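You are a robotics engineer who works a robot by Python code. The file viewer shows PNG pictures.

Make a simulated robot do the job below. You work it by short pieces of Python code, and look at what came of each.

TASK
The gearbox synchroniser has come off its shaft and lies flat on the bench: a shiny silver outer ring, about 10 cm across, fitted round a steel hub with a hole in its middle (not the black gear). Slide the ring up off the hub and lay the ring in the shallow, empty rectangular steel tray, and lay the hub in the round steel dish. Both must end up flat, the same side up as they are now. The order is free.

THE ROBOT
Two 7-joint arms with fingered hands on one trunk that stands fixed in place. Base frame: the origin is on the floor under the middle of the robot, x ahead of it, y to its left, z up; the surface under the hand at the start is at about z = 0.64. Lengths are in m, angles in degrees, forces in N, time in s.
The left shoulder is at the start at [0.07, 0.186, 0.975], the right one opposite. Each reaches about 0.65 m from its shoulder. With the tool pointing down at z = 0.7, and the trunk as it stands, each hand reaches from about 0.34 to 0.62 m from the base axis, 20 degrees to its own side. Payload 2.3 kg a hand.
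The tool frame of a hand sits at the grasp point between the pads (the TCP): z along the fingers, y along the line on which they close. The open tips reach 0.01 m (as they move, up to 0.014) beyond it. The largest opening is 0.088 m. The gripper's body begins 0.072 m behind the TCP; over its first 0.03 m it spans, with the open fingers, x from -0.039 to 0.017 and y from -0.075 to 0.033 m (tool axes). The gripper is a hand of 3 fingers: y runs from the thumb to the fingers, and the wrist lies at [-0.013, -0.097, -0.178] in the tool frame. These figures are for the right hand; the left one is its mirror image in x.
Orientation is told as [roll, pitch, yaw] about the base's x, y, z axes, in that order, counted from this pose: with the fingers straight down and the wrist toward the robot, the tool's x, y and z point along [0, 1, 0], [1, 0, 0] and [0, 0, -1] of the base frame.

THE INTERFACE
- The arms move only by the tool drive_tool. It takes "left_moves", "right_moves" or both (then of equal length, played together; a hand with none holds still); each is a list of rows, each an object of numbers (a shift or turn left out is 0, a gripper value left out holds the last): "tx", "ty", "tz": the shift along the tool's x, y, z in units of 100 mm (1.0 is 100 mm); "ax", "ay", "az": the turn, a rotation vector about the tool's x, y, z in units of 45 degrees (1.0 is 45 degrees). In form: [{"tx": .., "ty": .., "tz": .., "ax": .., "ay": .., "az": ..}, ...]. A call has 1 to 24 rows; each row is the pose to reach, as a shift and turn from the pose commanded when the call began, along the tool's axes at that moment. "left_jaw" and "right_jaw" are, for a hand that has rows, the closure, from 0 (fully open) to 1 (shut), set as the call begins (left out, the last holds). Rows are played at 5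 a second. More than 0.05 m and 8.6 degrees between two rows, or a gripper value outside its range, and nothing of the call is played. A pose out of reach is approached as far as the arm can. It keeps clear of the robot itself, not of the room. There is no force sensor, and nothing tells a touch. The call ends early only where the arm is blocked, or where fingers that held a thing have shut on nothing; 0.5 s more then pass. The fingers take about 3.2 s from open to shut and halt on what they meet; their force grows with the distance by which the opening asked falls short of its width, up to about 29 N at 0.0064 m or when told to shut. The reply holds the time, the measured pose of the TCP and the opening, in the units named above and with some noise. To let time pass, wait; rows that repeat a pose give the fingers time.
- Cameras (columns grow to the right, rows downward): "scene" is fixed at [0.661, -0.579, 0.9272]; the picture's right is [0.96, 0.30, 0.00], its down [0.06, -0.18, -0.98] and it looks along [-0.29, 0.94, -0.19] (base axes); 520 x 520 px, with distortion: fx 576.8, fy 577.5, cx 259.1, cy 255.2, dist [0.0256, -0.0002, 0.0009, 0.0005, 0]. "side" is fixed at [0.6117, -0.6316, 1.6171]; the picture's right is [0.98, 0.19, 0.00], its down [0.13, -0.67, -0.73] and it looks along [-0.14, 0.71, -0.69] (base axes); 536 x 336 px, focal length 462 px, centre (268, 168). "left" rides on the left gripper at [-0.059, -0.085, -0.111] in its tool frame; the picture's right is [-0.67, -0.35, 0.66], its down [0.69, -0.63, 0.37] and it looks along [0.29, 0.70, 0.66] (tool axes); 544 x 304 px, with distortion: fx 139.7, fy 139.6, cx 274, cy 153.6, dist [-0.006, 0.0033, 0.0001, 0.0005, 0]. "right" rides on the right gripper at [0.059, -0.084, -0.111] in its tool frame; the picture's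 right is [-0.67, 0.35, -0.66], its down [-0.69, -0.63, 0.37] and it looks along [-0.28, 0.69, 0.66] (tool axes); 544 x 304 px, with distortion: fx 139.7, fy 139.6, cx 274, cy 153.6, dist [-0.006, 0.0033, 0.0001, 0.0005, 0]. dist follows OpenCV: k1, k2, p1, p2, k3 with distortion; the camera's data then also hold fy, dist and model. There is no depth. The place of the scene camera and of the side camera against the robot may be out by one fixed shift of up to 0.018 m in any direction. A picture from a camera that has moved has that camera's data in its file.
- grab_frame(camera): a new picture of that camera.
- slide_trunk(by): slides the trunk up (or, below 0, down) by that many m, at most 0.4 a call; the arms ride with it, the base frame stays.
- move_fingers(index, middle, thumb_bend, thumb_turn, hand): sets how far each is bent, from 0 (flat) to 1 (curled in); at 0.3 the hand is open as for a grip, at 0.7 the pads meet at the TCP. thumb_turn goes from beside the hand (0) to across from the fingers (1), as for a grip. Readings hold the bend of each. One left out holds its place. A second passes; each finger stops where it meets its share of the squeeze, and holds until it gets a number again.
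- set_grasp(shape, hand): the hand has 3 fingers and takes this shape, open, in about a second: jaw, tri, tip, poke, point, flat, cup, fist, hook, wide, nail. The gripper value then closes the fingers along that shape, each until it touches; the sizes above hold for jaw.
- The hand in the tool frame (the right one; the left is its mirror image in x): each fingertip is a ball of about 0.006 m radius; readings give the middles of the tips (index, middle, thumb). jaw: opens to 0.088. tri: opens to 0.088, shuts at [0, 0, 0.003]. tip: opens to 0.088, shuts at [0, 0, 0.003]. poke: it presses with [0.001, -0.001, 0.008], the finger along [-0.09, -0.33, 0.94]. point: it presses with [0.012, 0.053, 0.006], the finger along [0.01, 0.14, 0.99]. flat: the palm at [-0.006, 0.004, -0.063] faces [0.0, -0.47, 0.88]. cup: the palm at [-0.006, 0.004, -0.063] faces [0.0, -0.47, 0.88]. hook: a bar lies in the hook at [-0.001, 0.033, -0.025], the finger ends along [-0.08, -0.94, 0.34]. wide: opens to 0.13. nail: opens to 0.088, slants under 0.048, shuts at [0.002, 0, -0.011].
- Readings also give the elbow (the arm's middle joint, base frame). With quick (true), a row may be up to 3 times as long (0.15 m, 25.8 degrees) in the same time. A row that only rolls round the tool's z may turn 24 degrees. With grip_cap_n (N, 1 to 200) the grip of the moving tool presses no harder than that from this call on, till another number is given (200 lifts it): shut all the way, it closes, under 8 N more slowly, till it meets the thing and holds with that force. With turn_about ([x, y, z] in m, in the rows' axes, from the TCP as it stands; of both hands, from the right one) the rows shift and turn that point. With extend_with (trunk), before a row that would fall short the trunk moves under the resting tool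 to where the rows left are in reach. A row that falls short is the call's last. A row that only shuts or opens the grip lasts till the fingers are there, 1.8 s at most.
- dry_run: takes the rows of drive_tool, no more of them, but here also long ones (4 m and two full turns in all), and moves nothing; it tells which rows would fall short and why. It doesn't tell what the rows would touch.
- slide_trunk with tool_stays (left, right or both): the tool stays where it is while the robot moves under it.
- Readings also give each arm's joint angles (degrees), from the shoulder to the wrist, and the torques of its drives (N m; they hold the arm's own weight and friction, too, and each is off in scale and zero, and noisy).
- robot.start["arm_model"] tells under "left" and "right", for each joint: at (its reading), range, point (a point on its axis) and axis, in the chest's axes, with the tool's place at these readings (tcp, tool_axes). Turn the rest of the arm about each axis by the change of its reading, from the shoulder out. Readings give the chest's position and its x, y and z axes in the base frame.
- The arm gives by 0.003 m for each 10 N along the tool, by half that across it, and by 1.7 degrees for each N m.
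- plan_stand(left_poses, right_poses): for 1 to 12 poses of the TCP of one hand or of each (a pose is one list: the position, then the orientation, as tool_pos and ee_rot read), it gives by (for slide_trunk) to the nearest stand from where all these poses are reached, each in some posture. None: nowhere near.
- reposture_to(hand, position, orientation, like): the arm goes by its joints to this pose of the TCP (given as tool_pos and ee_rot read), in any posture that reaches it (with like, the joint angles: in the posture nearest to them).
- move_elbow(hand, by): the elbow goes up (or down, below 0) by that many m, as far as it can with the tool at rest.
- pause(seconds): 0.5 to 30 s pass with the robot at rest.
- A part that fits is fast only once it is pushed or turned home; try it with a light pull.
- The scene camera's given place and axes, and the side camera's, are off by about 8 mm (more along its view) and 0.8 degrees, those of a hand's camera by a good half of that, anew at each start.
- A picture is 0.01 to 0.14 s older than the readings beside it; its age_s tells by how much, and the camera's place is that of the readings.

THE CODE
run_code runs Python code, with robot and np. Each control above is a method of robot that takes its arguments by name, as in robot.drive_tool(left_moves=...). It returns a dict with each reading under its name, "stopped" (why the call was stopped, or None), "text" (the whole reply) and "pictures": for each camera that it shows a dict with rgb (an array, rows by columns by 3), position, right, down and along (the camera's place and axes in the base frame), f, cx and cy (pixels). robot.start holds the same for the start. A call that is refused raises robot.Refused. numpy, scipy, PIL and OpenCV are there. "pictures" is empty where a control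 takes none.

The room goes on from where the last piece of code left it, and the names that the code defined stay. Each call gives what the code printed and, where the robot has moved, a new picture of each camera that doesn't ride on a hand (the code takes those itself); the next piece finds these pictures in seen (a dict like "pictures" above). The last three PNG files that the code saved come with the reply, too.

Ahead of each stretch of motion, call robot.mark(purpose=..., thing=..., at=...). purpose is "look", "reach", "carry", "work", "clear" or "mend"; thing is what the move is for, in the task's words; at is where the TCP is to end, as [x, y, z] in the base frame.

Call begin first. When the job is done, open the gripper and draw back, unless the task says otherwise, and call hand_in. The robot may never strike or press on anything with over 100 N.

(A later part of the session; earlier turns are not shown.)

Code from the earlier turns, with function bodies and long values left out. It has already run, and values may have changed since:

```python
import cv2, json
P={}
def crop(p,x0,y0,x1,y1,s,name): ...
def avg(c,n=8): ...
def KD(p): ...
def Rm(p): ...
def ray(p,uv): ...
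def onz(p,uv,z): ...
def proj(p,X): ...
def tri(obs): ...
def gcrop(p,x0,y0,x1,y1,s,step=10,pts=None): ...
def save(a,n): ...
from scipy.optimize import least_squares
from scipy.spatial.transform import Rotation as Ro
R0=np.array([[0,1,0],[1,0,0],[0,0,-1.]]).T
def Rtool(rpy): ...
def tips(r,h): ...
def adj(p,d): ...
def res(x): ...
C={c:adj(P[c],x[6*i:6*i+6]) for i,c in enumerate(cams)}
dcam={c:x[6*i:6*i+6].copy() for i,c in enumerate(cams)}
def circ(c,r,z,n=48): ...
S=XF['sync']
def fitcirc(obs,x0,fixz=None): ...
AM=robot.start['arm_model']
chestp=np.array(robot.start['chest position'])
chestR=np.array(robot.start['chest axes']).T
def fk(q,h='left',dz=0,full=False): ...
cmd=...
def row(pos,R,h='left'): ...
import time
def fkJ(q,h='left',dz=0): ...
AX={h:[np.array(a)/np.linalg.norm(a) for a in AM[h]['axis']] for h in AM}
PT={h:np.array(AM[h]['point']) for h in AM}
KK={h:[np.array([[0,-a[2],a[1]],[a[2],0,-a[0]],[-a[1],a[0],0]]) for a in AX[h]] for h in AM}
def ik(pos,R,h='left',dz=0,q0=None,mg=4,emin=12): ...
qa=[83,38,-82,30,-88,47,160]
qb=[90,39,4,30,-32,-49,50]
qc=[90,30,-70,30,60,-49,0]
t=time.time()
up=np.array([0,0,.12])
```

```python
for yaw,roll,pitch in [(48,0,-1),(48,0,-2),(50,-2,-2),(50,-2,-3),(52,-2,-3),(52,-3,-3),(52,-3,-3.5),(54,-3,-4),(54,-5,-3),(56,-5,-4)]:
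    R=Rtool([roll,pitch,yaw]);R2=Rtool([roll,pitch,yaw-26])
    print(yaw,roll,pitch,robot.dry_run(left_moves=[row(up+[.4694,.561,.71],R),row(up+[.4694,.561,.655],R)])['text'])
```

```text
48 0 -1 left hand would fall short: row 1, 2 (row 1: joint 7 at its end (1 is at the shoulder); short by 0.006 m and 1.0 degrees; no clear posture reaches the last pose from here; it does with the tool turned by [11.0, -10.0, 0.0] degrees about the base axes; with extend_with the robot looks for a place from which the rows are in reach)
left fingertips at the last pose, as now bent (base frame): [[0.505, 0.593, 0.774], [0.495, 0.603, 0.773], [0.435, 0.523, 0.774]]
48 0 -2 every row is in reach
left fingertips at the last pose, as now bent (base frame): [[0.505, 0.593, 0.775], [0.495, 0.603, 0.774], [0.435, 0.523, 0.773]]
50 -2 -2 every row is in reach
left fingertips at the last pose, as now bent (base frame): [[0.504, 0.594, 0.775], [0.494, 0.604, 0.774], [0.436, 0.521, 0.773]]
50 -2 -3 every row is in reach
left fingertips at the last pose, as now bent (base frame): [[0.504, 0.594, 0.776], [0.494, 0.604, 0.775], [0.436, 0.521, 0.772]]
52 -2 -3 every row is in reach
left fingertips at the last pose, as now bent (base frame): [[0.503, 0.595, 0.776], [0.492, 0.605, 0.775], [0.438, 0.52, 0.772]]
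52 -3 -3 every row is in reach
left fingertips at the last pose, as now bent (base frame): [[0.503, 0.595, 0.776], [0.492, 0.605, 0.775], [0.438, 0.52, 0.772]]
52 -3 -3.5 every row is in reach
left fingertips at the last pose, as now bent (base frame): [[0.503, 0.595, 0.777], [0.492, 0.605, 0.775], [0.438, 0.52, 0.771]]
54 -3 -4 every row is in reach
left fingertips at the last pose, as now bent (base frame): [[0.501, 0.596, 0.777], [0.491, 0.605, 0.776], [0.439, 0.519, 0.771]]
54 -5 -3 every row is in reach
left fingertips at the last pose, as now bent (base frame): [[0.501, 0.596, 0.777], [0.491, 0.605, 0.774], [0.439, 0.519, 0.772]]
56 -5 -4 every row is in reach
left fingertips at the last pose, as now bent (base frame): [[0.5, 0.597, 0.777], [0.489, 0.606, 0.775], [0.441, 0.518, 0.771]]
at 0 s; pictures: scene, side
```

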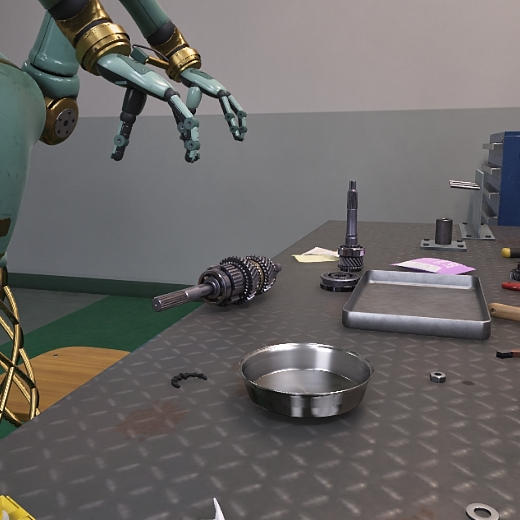

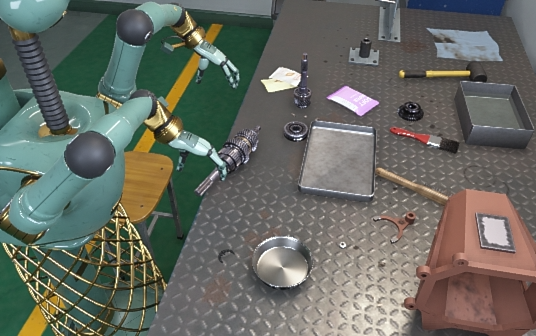

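```python
print('glove',onz(C['right'],(307,212),.645),onz(C['scene'],(217,505),.645))
print('bottle base',onz(C['right'],(313,243),.64))
for z in [.72,.76,.8]: print(z,onz(C['right'],(342,246),z),onz(C['scene'],(3,505),z))
save(gcrop(P['right'],270,180,380,290,8,10),'a.png')
```

```text
glove [ 0.5367 -0.3169  0.645 ] [ 0.4949 -0.1949  0.645 ]
bottle base [ 0.4503 -0.389   0.64  ]
0.72 [ 0.4743 -0.4538  0.72  ] [ 0.4159 -0.3321  0.72  ]
0.76 [ 0.4434 -0.3798  0.76  ] [ 0.4613 -0.3802  0.76  ]
0.8 [ 0.4125 -0.3058  0.8   ] [ 0.5067 -0.4283  0.8   ]
at 0 s; pictures: a.png
```

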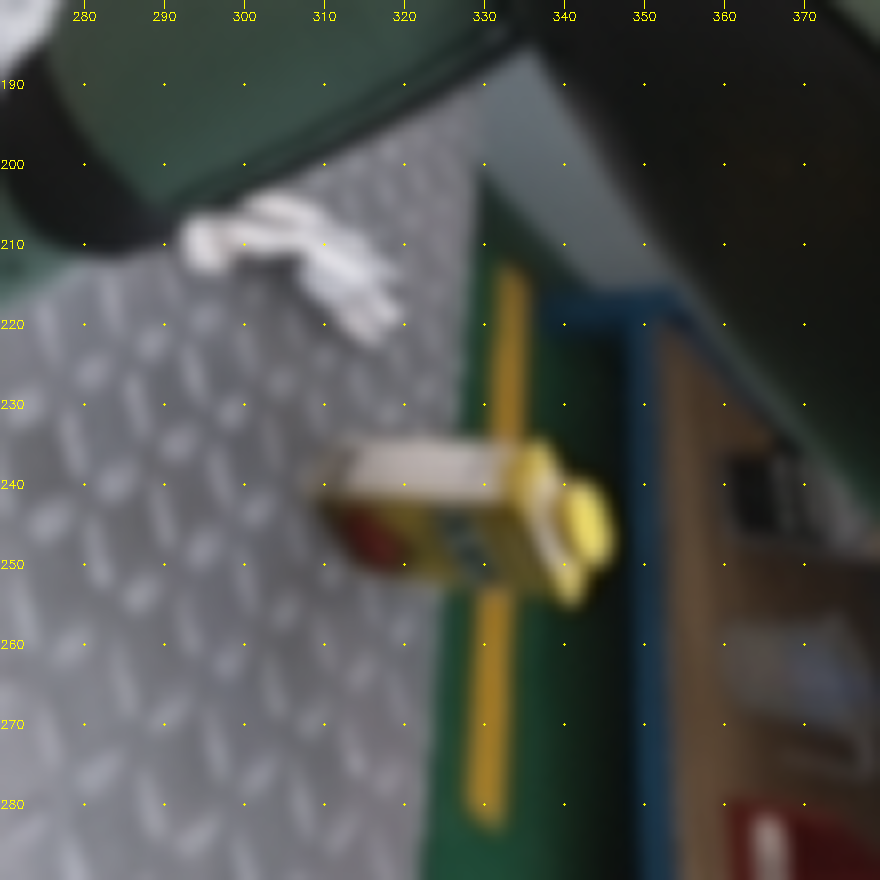

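```python
from scipy.interpolate import PchipInterpolator
def path(way,h='left',n=None,step=.028,astep=6.,ease=True):
    # way: list of [x,y,z,roll,pitch,yaw]; starts at commanded pose
    p0,Rc=cmd[h]; e0=Ro.from_matrix(Rc@R0.T).as_euler('xyz',degrees=True)
    W=np.array([np.r_[p0,e0]]+[np.array(w,float) for w in way])
    d=np.maximum(np.linalg.norm(np.diff(W[:,:3],axis=0),axis=1)/step,np.linalg.norm(np.diff(W[:,3:],axis=0),axis=1)/astep)+1e-6
    s=np.r_[0,np.cumsum(d)]; f=PchipInterpolator(s,W)
    if n is None: n=int(min(24,max(2,np.ceil(s[-1]*1.15))))
    u=np.arange(1,n+1)/n
    if ease: u=.5*u+.5*(3*u**2-2*u**3)
    return f(u*s[-1])
def rows(W,h='left'): return [row(w[:3],Rtool(w[3:]),h) for w in W]
def show(r,h='left'):
    print('stopped:',r['stopped'],'t',r['clock'])
    for k in ['tool_pos','ee_rot','gripper_width','bend','joint angles','joint torques']: print(' ',k,r[h+'_'+k])
    print('  tips',np.round(tips(r,h),4).tolist(),'chest',r.get('chest position'))
def go(L=None,Rr=None,**kw):
    global last
    a={}
    if L is not None: a['left_moves']=rows(L,'left')
    if Rr is not None: a['right_moves']=rows(Rr,'right')
    r=robot.drive_tool(**a,**kw); last=r
    for h,W in (('left',L),('right',Rr)):
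        if W is not None: cmd[h]=[np.array(W[-1][:3],float),Rtool(W[-1][3:])]
    show(r); return r
def dry(L=None,Rr=None):
    a={}
    if L is not None: a['left_moves']=rows(L,'left')
    if Rr is not None: a['right_moves']=rows(Rr,'right')
    t=robot.dry_run(**a)['text']; print(t); return t.startswith('every row')
ORI=[-2,-3,52]
robot.mark(purpose='reach',thing='outer ring of the synchroniser',at=[.469,.561,.656])
r=robot.slide_trunk(by=-.12); print(r['text'])
for h in cmd: cmd[h][0]=cmd[h][0]-up
L=path([[.40,.485,.785,-1,-3,33],[.462,.553,.735,-2,-3,49],[.4694,.561,.695,*ORI]])
print(L)
if dry(L):
    r=go(L); print(r['text'])
    H1=avg('left',6); S1=avg('scene',6); D1=avg('side',6); r1=r
    save(gcrop(H1,220,110,400,280,7,10),'a.png')
```

```text
clock: 2.0
left_tool_pos: [0.2733, 0.3639, 0.8217]
left_ee_rot: [-0.1, 0.1, 0.0]
left_gripper_width: 0.0876
left_shape: jaw
left_bend: [0.3, 0.3, 0.3, 0.97]
left_fingertips: [[-0.0054, 0.0489, 0.002], [0.0086, 0.0502, 0.0024], [-0.0002, -0.0499, 0.0019]]
left_joint angles: [155.3, -9.2, -81.1, 120.3, -112.9, 73.2, 74.6]
left_joint torques: [1.87, -1.66, -1.35, -1.48, 0.49, 0.02, -0.04]
left_elbow: [0.1685, 0.1725, 1.0623]
right_tool_pos: [0.3234, 0.0555, 0.7942]
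right_ee_rot: [-0.1, -0.1, 0.1]
right_gripper_width: 0.0881
right_shape: jaw
right_bend: [0.3, 0.3, 0.3, 0.97]
right_fingertips: [[0.0051, 0.0495, 0.0018], [-0.0095, 0.0499, 0.0029], [-0.001, -0.0506, 0.0009]]
right_joint angles: [136.6, 0.8, 82.4, 107.4, 96.9, 80.1, -74.7]
right_joint torques: [3.57, 2.51, 1.7, -1.62, -0.44, -0.04, 0.04]
right_elbow: [0.2314, -0.1644, 1.02]
trunk travel left (down, up): [-0.413, 0.427]
chest position: [0.003, 0.0015, 0.855]
chest axes: [[1.0, 0.0, -0.0032], [0.0, 1.0, -0.0019], [0.0032, 0.0019, 1.0]]
[[ 0.284   0.3739  0.8196 -0.047  -0.3771  2.8376]
 [ 0.2979  0.3864  0.8181 -0.1185 -0.8496  6.4717]
 [ 0.3142  0.4013  0.8153 -0.2181 -1.3758 10.7128]
 [ 0.3321  0.418   0.8109 -0.347  -1.906  15.378 ]
 [ 0.351   0.4361  0.8049 -0.504  -2.3848 20.2954]
 [ 0.3703  0.455   0.7977 -0.6851 -2.7556 25.3085]
 [ 0.3895  0.4742  0.7897 -0.8838 -2.9668 30.2773]
 [ 0.4084  0.4938  0.7811 -1.1107 -3.     35.1369]
 [ 0.4282  0.5153  0.7703 -1.447  -3.     40.0098]
 [ 0.4456  0.5347  0.7573 -1.7731 -3.     44.3525]
 [ 0.4579  0.5485  0.7431 -1.97   -3.     47.6793]
 [ 0.4643  0.5555  0.7279 -2.     -3.     49.8236]
 [ 0.4679  0.5594  0.7102 -2.     -3.     51.1947]
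 [ 0.4694  0.561   0.695  -2.     -3.     52.    ]]
every row is in reach
left fingertips at the last pose, as now bent (base frame): [[0.503, 0.595, 0.696], [0.492, 0.605, 0.695], [0.438, 0.52, 0.692]]
stopped: None t 5.4
  tool_pos [0.471, 0.5629, 0.697]
  ee_rot [-1.8, -3.1, 51.8]
  gripper_width 0.0876
  bend [0.3, 0.3, 0.3, 0.97]
  joint angles [97.4, 29.7, -76.8, 29.5, -100.3, 47.6, 171.3]
  joint torques [4.81, -0.89, -1.87, -0.45, 0.14, -0.31, -0.03]
  tips [[0.5055, 0.598, 0.6978], [0.4954, 0.6077, 0.697], [0.4405, 0.5237, 0.6924]] chest [0.0029, 0.0022, 0.855]
clock: 5.4
left_tool_pos: [0.471, 0.5629, 0.697]
left_ee_rot: [-1.8, -3.1, 51.8]
left_gripper_width: 0.0876
left_shape: jaw
left_bend: [0.3, 0.3, 0.3, 0.97]
left_fingertips: [[-0.0054, 0.0489, 0.002], [0.0086, 0.0502, 0.0024], [-0.0002, -0.0499, 0.0019]]
left_joint angles: [97.4, 29.7, -76.8, 29.5, -100.3, 47.6, 171.3]
left_joint torques: [4.81, -0.89, -1.87, -0.45, 0.14, -0.31, -0.03]
left_elbow: [0.2579, 0.3184, 0.8758]
right_tool_pos: [0.3246, 0.0549, 0.7935]
right_ee_rot: [-0.1, -0.1, 0.1]
right_gripper_width: 0.0881
right_shape: jaw
right_bend: [0.3, 0.3, 0.3, 0.97]
right_fingertips: [[0.0051, 0.0495, 0.0018], [-0.0095, 0.0499, 0.0029], [-0.001, -0.0506, 0.0009]]
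right_joint angles: [136.7, 1.1, 82.4, 107.9, 96.8, 80.0, -74.4]
right_joint torques: [4.06, 1.71, 1.88, -1.84, -0.35, 0.03, 0.0]
right_elbow: [0.2298, -0.1648, 1.0219]
left joints allow a turn about the tool's z of: [10.0, 0.0]
trunk travel left (down, up): [-0.413, 0.427]
chest position: [0.0029, 0.0022, 0.855]
chest axes: [[1.0, 0.0, -0.0047], [0.0, 1.0, -0.0034], [0.0047, 0.0034, 1.0]]
at 5 s; pictures: scene, side, a.png
```

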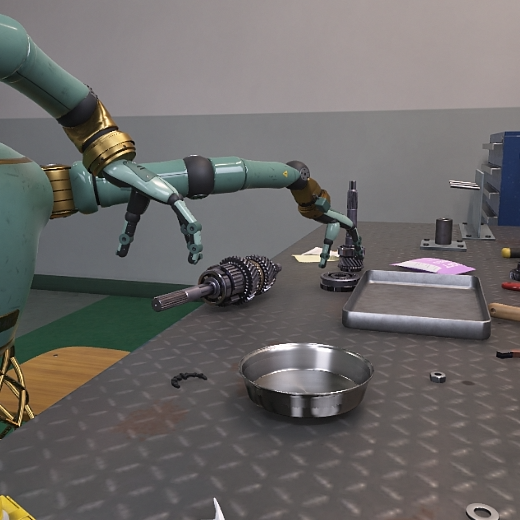

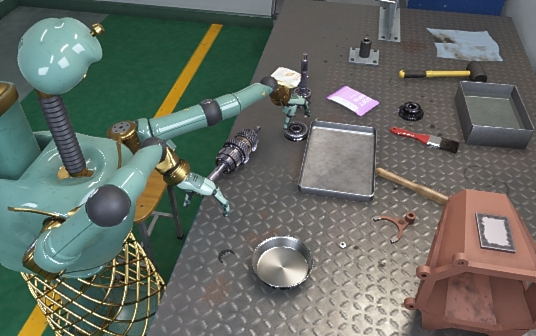

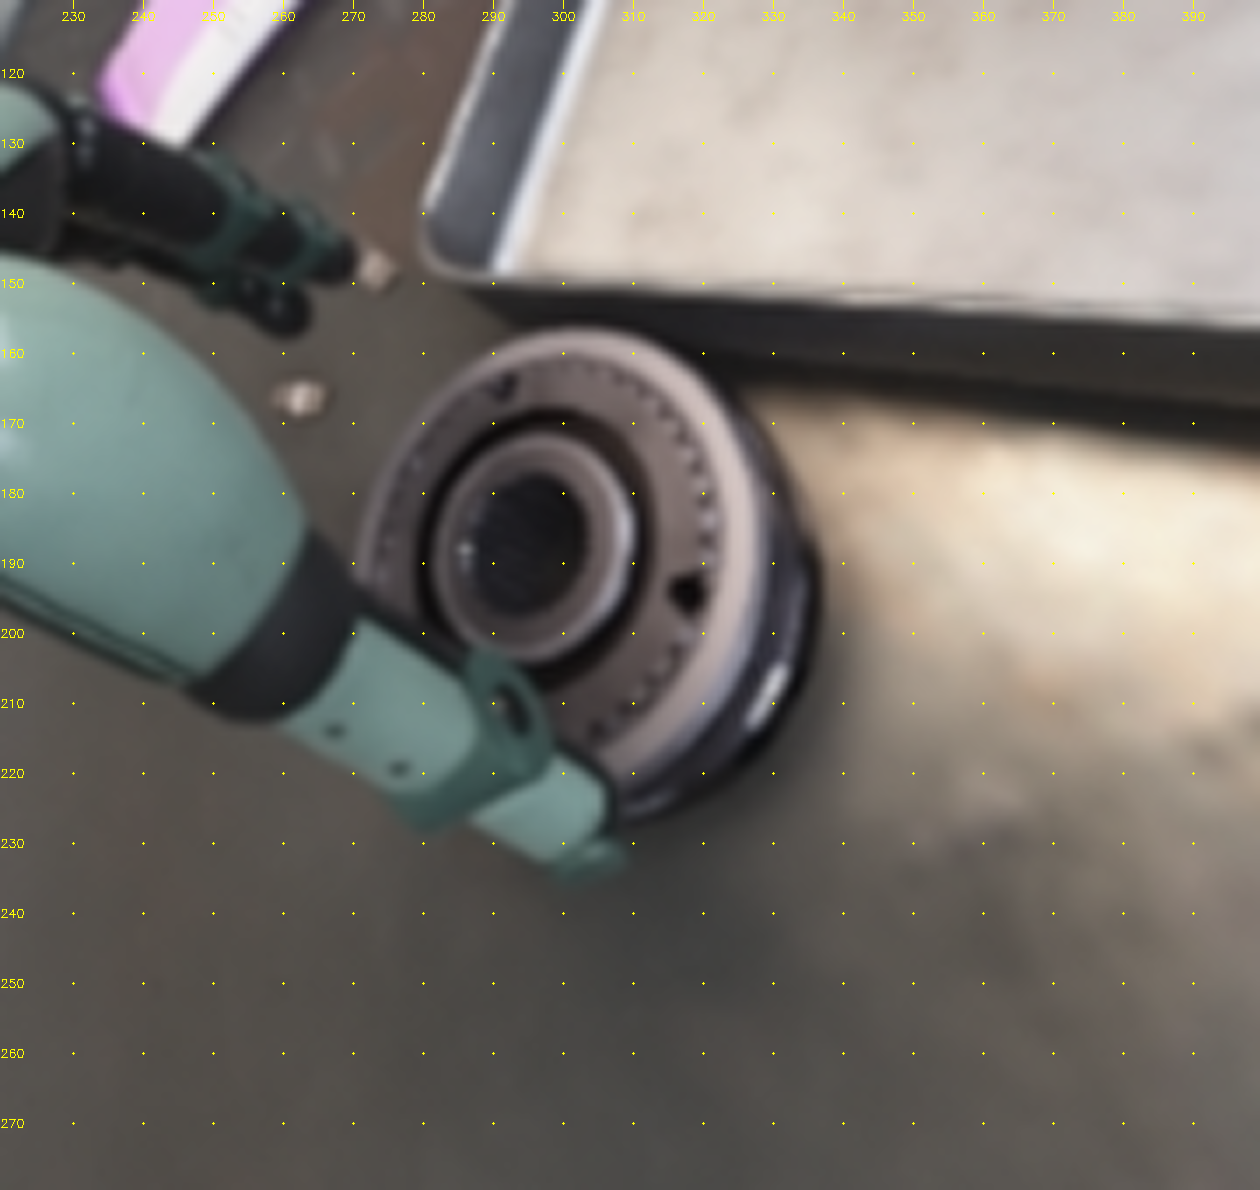

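```python
rr=[robot.grab_frame(camera='left') for i in range(8)]
print(rr[0].keys())
print(np.array([q['pictures']['left']['position'] for q in rr]))
Rs=Rtool(robot.start['left_ee_rot'])
dl_t=np.r_[Rs.T@dcam['left'][:3],Rs.T@dcam['left'][3:]]; print(dl_t)
def hadj(p,r,d=None):
    d=dl_t if d is None else d
    R=Rtool(r['left_ee_rot']); return adj(p,np.r_[R@d[:3],R@d[3:]])
T=tips(r1,'left')
pts=np.vstack([circ(S,.040,.6405),circ(S,.040,.661),circ(S,.033,.6625),circ(S,.012,.6625,16),T])
a=gcrop(H1,240,130,350,245,7,10,proj(H1,pts)); b=gcrop(H1,240,130,350,245,7,10,proj(hadj(H1,r1),pts))
save(np.hstack([a,b]),'a.png')
a=gcrop(S1,305,230,375,298,12,10,proj(C['scene'],T)); b=gcrop(D1,270,95,321,146,16,10,proj(C['side'],T))
save(np.hstack([a,b]),'b.png')
save(gcrop(H1,0,0,544,304,3,20),'c.png')
```

```text
dict_keys(['stopped', 'text', 'taken', 'pictures'])
[[0.4587 0.4578 0.8045]
 [0.4587 0.4578 0.8045]
 [0.4587 0.4578 0.8045]
 [0.4587 0.4578 0.8045]
 [0.4587 0.4578 0.8045]
 [0.4587 0.4578 0.8045]
 [0.4587 0.4578 0.8045]
 [0.4587 0.4578 0.8045]]
[ 0.0039 -0.      0.0029  0.0045  0.0027 -0.0035]
at 5 s; pictures: a.png, b.png, c.png
```

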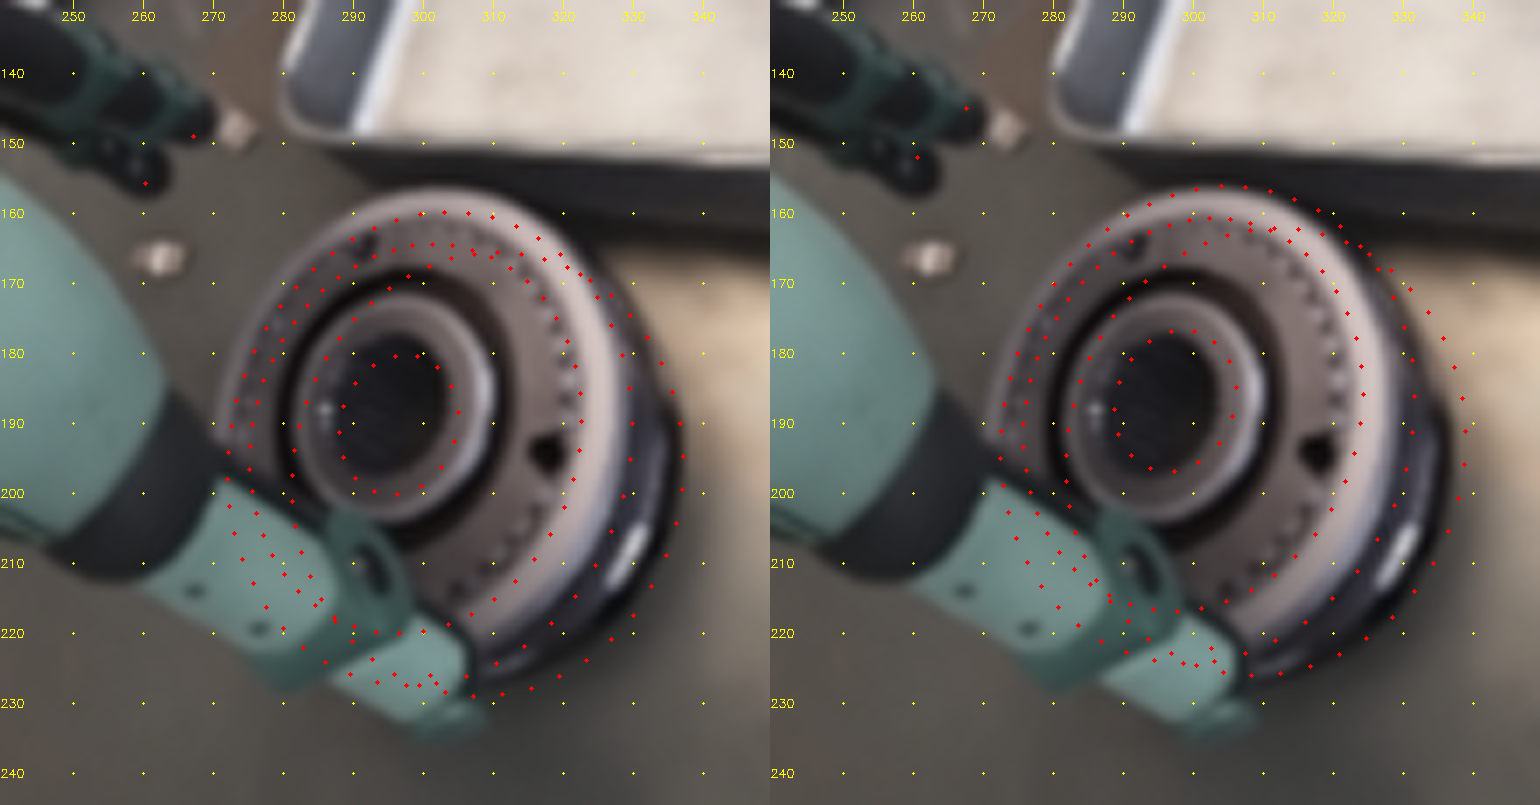

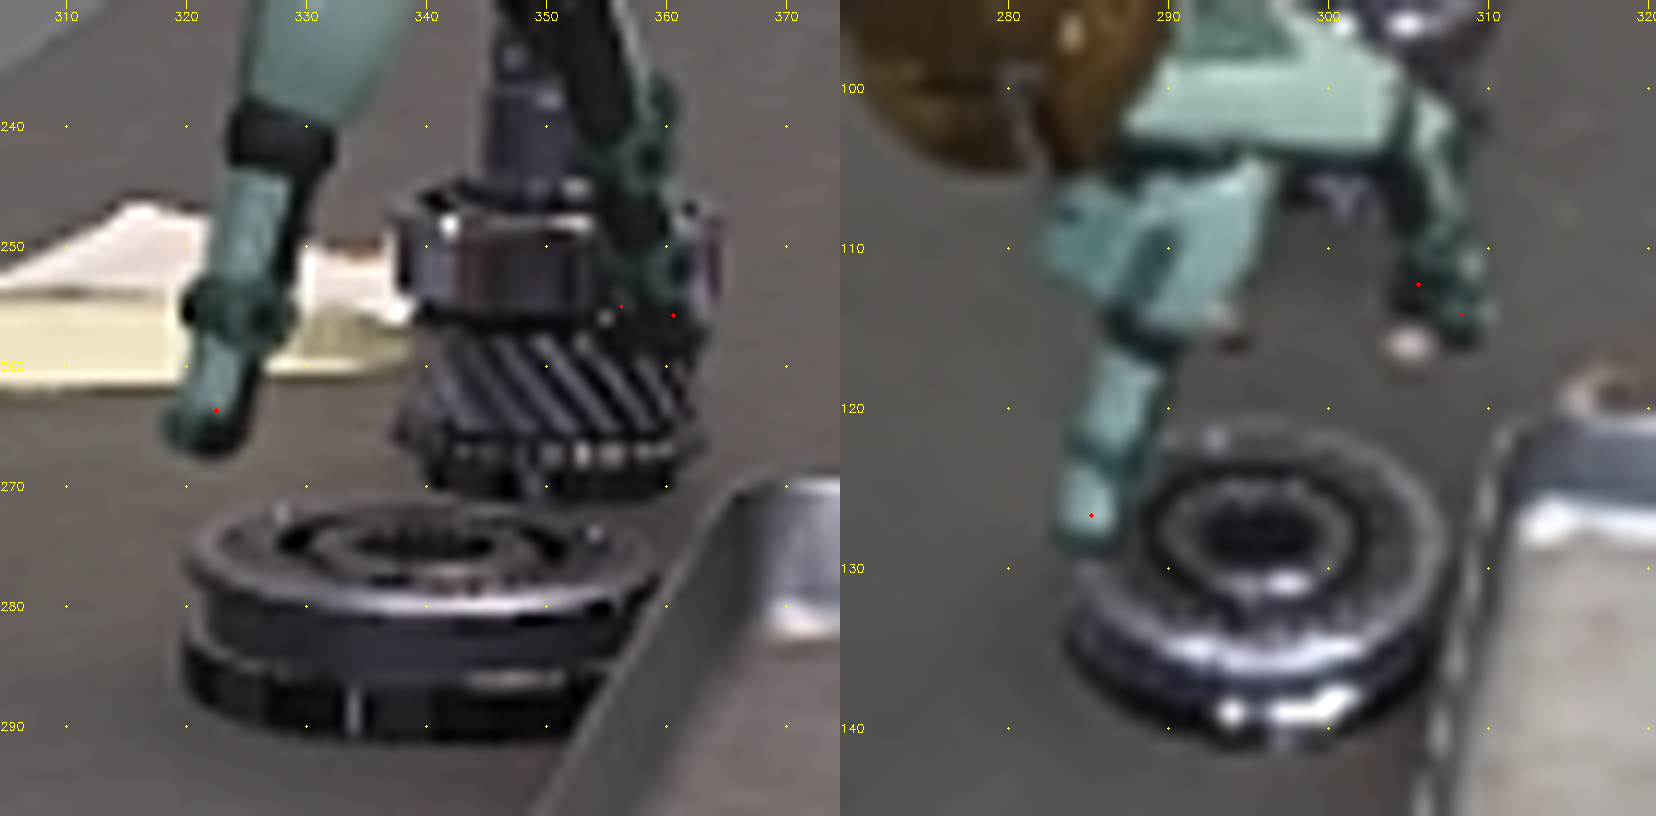

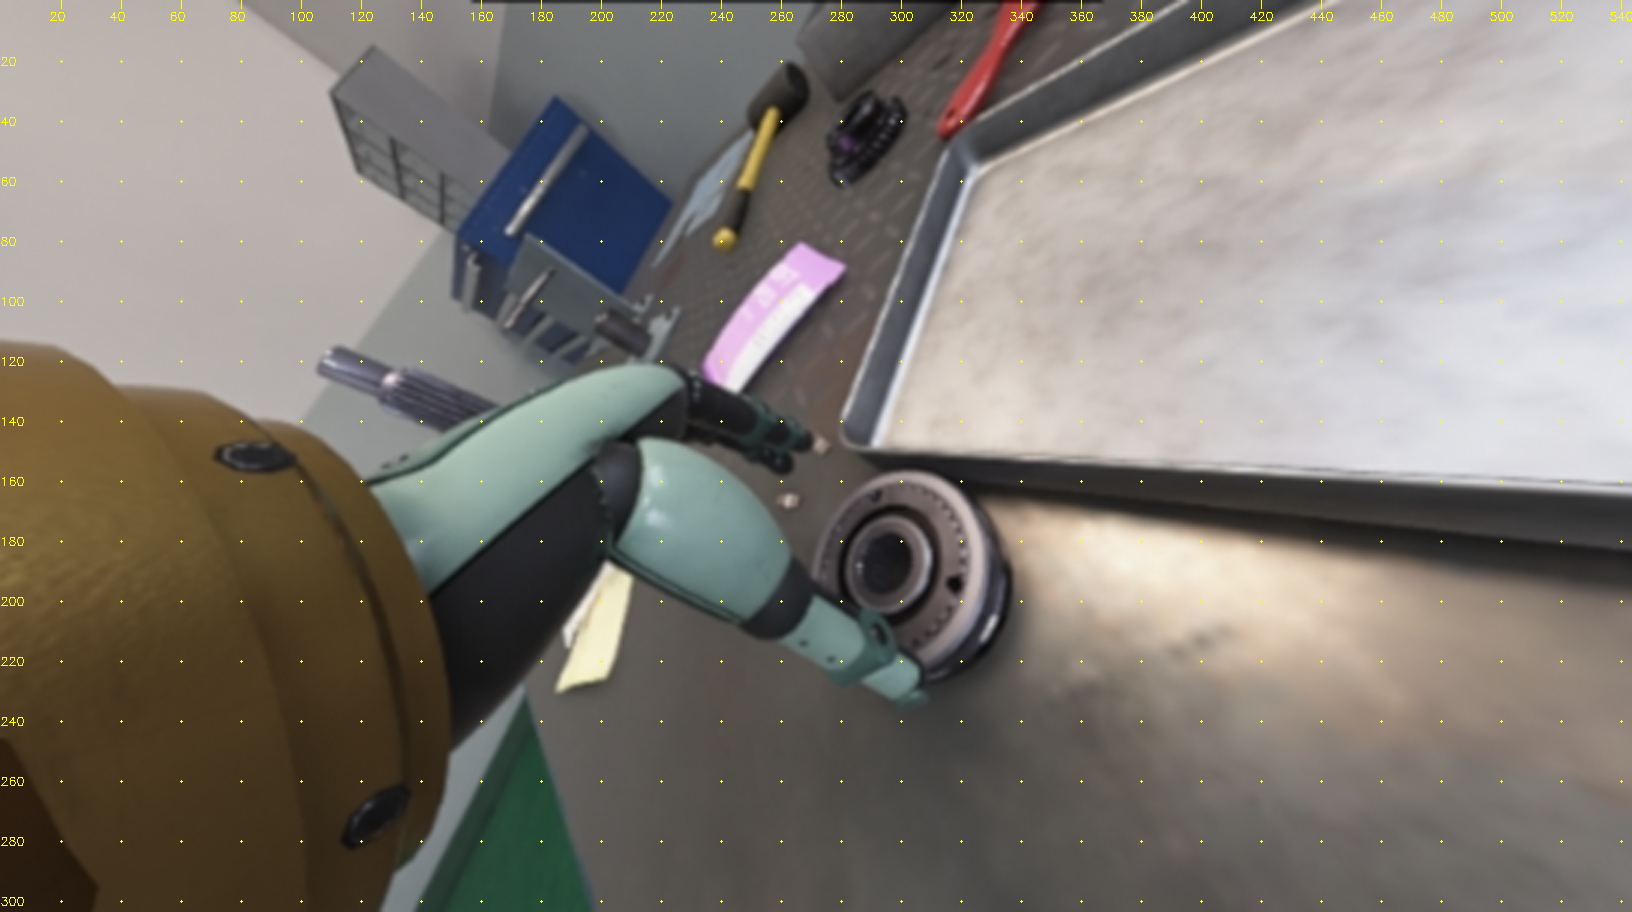

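```python
G=np.array([.4688,.5597,.6548])
L=np.array([[G[0],G[1],z,*ORI] for z in (.683,.671,.662,.657,G[2])])
if dry(L):
    r=go(L); r2=r
    H2=avg('left',4); S2=avg('scene',4); D2=avg('side',4)
def views(r,H,Sx,D,name='a.png',c=None):
    c=np.array(r['left_tool_pos']) if c is None else np.array(c)
    u,v=np.round(proj(C['scene'],c)[0]).astype(int); a=gcrop(Sx,u-40,v-45,u+40,v+35,9,10)
    u,v=np.round(proj(C['side'],c)[0]).astype(int); b=gcrop(D,u-30,v-30,u+30,v+30,12,10)
    h=gcrop(H,190,120,430,250,6,10)
    save(np.vstack([np.hstack([a,b]),h]),name)
views(r2,H2,S2,D2)
```

```text
every row is in reach
left fingertips at the last pose, as now bent (base frame): [[0.502, 0.594, 0.656], [0.492, 0.603, 0.655], [0.437, 0.519, 0.652]]
stopped: None t 6.7
  tool_pos [0.4697, 0.5606, 0.6546]
  ee_rot [-1.8, -3.1, 51.8]
  gripper_width 0.0881
  bend [0.3, 0.3, 0.29, 0.97]
  joint angles [91.2, 29.6, -72.9, 30.2, -97.1, 42.5, 169.4]
  joint torques [3.95, 0.12, -2.09, -0.64, 0.03, -0.25, 0.0]
  tips [[0.5045, 0.5966, 0.655], [0.4941, 0.6054, 0.6546], [0.4389, 0.5204, 0.651]] chest [0.0026, 0.0017, 0.855]
at 7 s; pictures: scene, side, a.png
```

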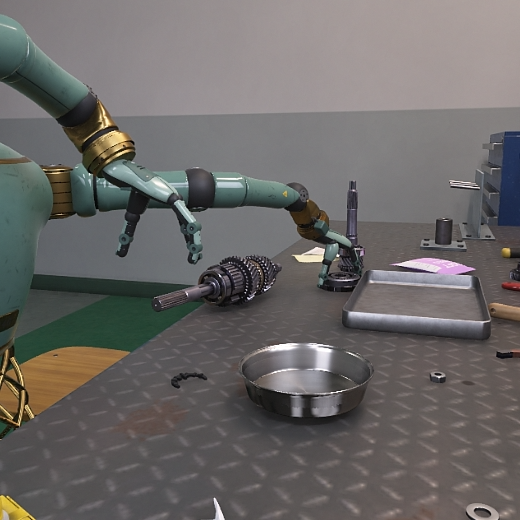

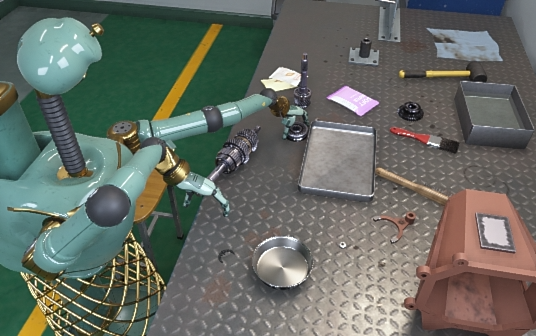

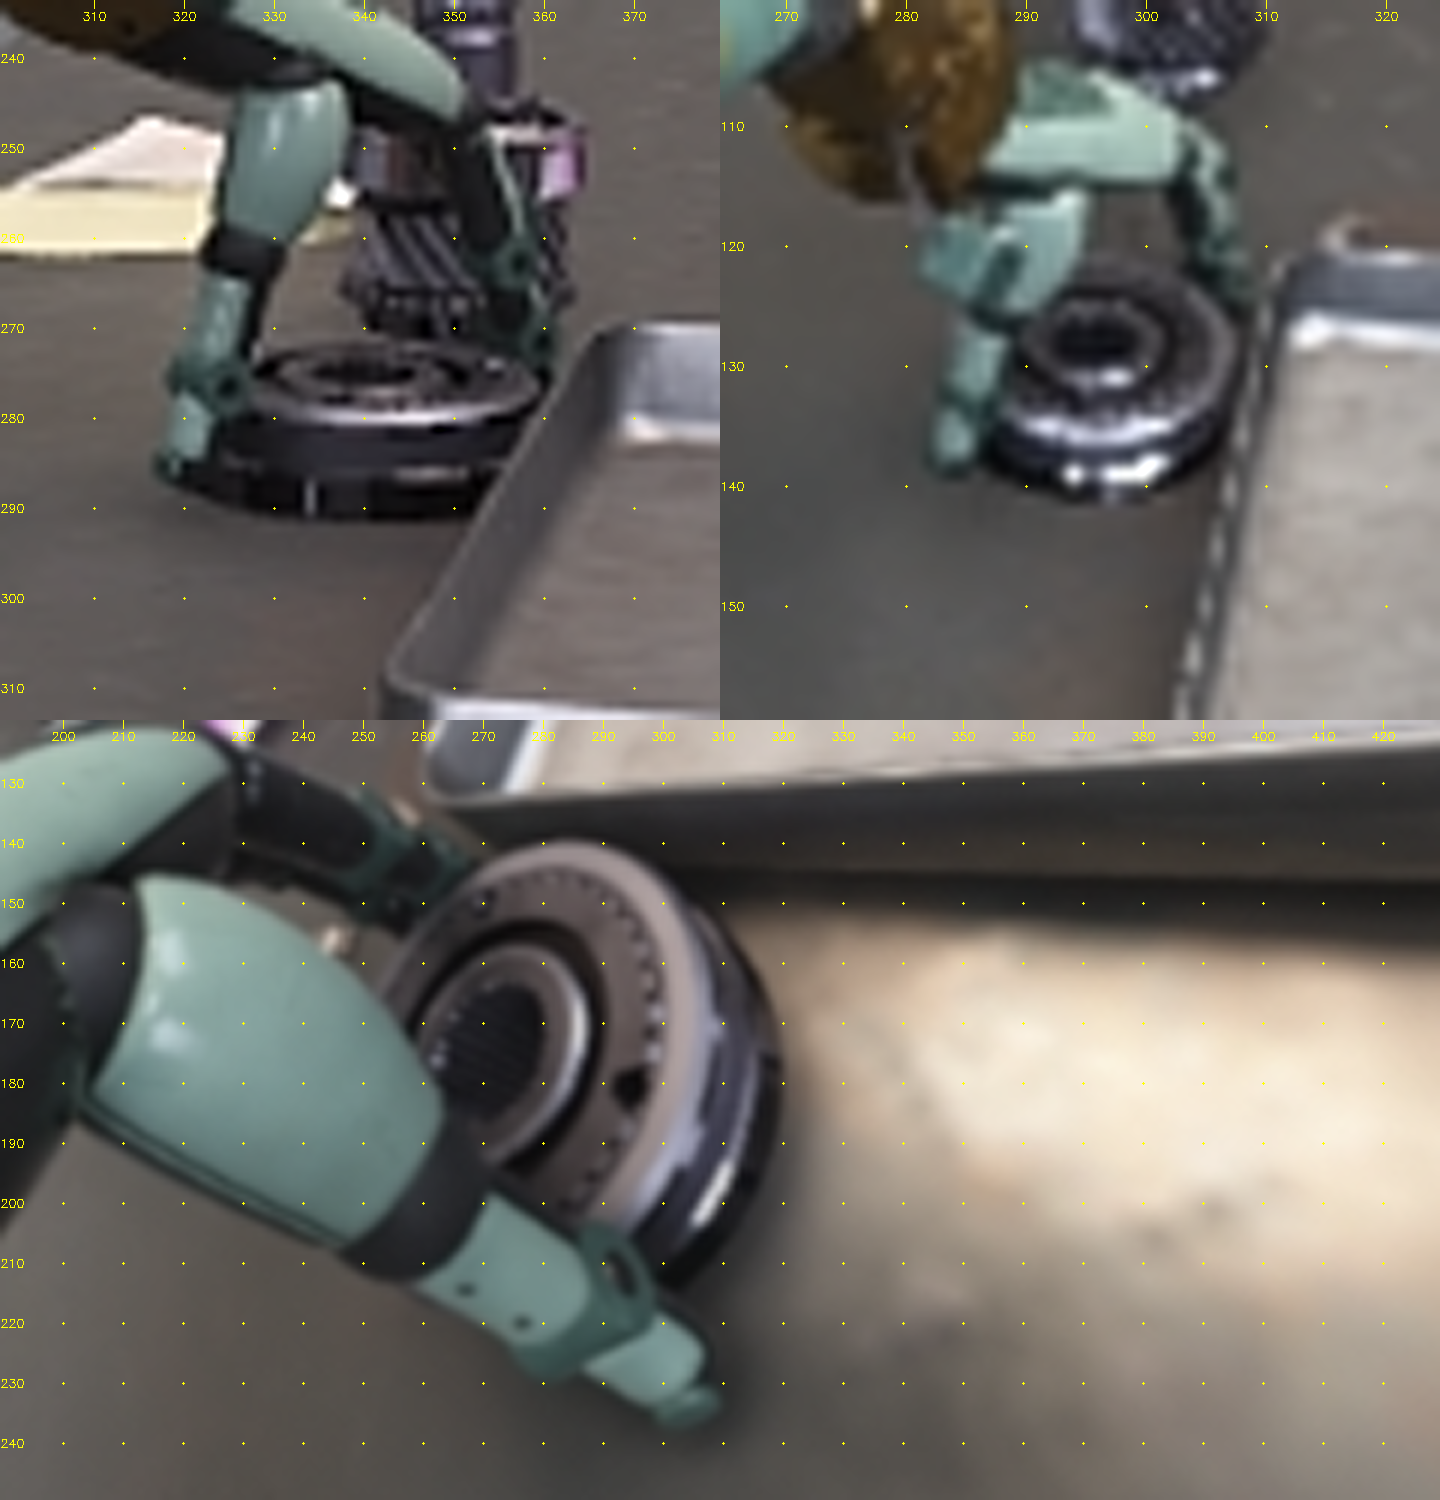

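```python
r=go(np.array([[*G,*ORI]]),left_jaw=1,grip_cap_n=18); r3=r
print(r['left_fingertips'])
H3=avg('left',4); S3=avg('scene',4); D3=avg('side',4)
views(r3,H3,S3,D3)
```

```text
stopped: None t 8.0
  tool_pos [0.4694, 0.5599, 0.6561]
  ee_rot [-1.8, -3.1, 51.7]
  gripper_width 0.0791
  bend [0.34, 0.38, 0.2, 0.97]
  joint angles [91.1, 30.1, -73.2, 29.2, -97.4, 42.9, 170.2]
  joint torques [3.43, -0.2, -1.69, -0.62, 0.1, -0.31, 0.0]
  tips [[0.5023, 0.5928, 0.6556], [0.4883, 0.5989, 0.6545], [0.4388, 0.5214, 0.6515]] chest [0.002, 0.0004, 0.8557]
[[-0.0053, 0.0461, 0.0032], [0.0095, 0.0422, 0.0036], [0.0002, -0.0493, 0.0019]]
at 8 s; pictures: scene, side, a.png
```

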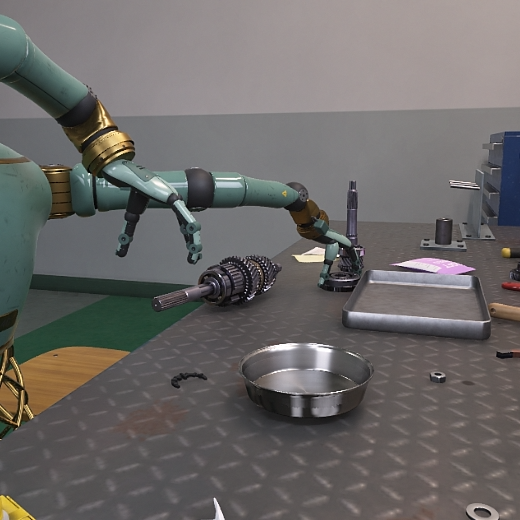

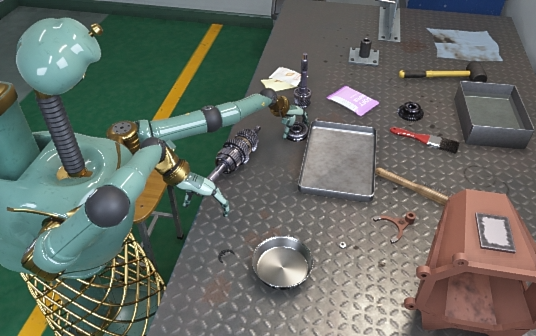

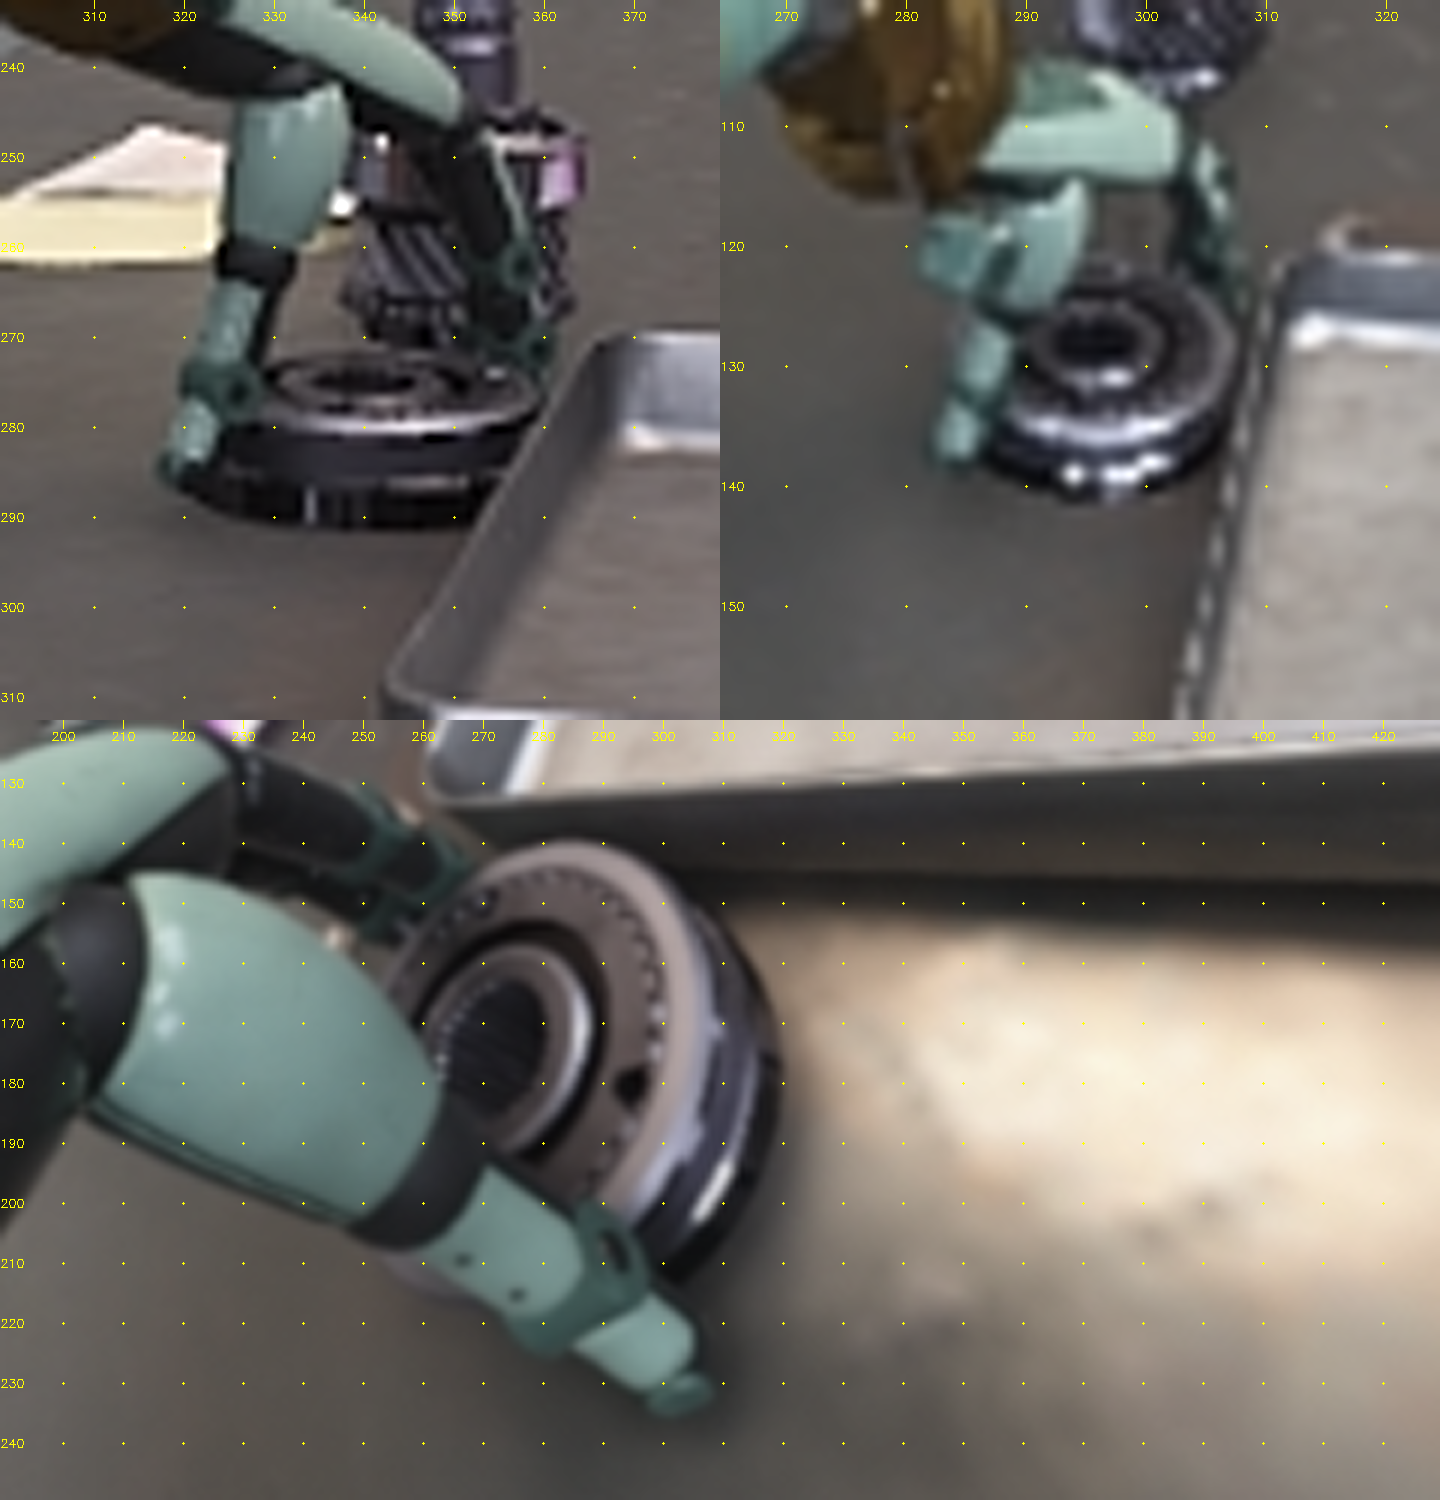

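```python
robot.mark(purpose='work',thing='slide the ring up off the hub',at=[G[0],G[1],.70])
L=np.array([[G[0],G[1],G[2]+d,*ORI] for d in (.002,.005,.008,.011,.014)])
r=go(L); r4=r
print(r['left_fingertips'])
H4=avg('left',4); S4=avg('scene',4); D4=avg('side',4)
views(r4,H4,S4,D4)
```

```text
stopped: None t 9.5
  tool_pos [0.47, 0.5627, 0.6675]
  ee_rot [-1.8, -2.8, 51.9]
  gripper_width 0.0747
  bend [0.38, 0.4, 0.33, 0.98]
  joint angles [93.1, 29.8, -74.3, 29.9, -98.0, 44.4, 170.1]
  joint torques [5.94, -0.49, -2.88, -0.59, 0.24, -0.96, -0.02]
  tips [[0.4993, 0.592, 0.6655], [0.4872, 0.5985, 0.6651], [0.4409, 0.5259, 0.6627]] chest [0.0058, 0.0038, 0.8544]
[[-0.0049, 0.041, 0.0042], [0.0087, 0.0386, 0.004], [0.0003, -0.0471, 0.0025]]
at 9 s; pictures: scene, side, a.png
```

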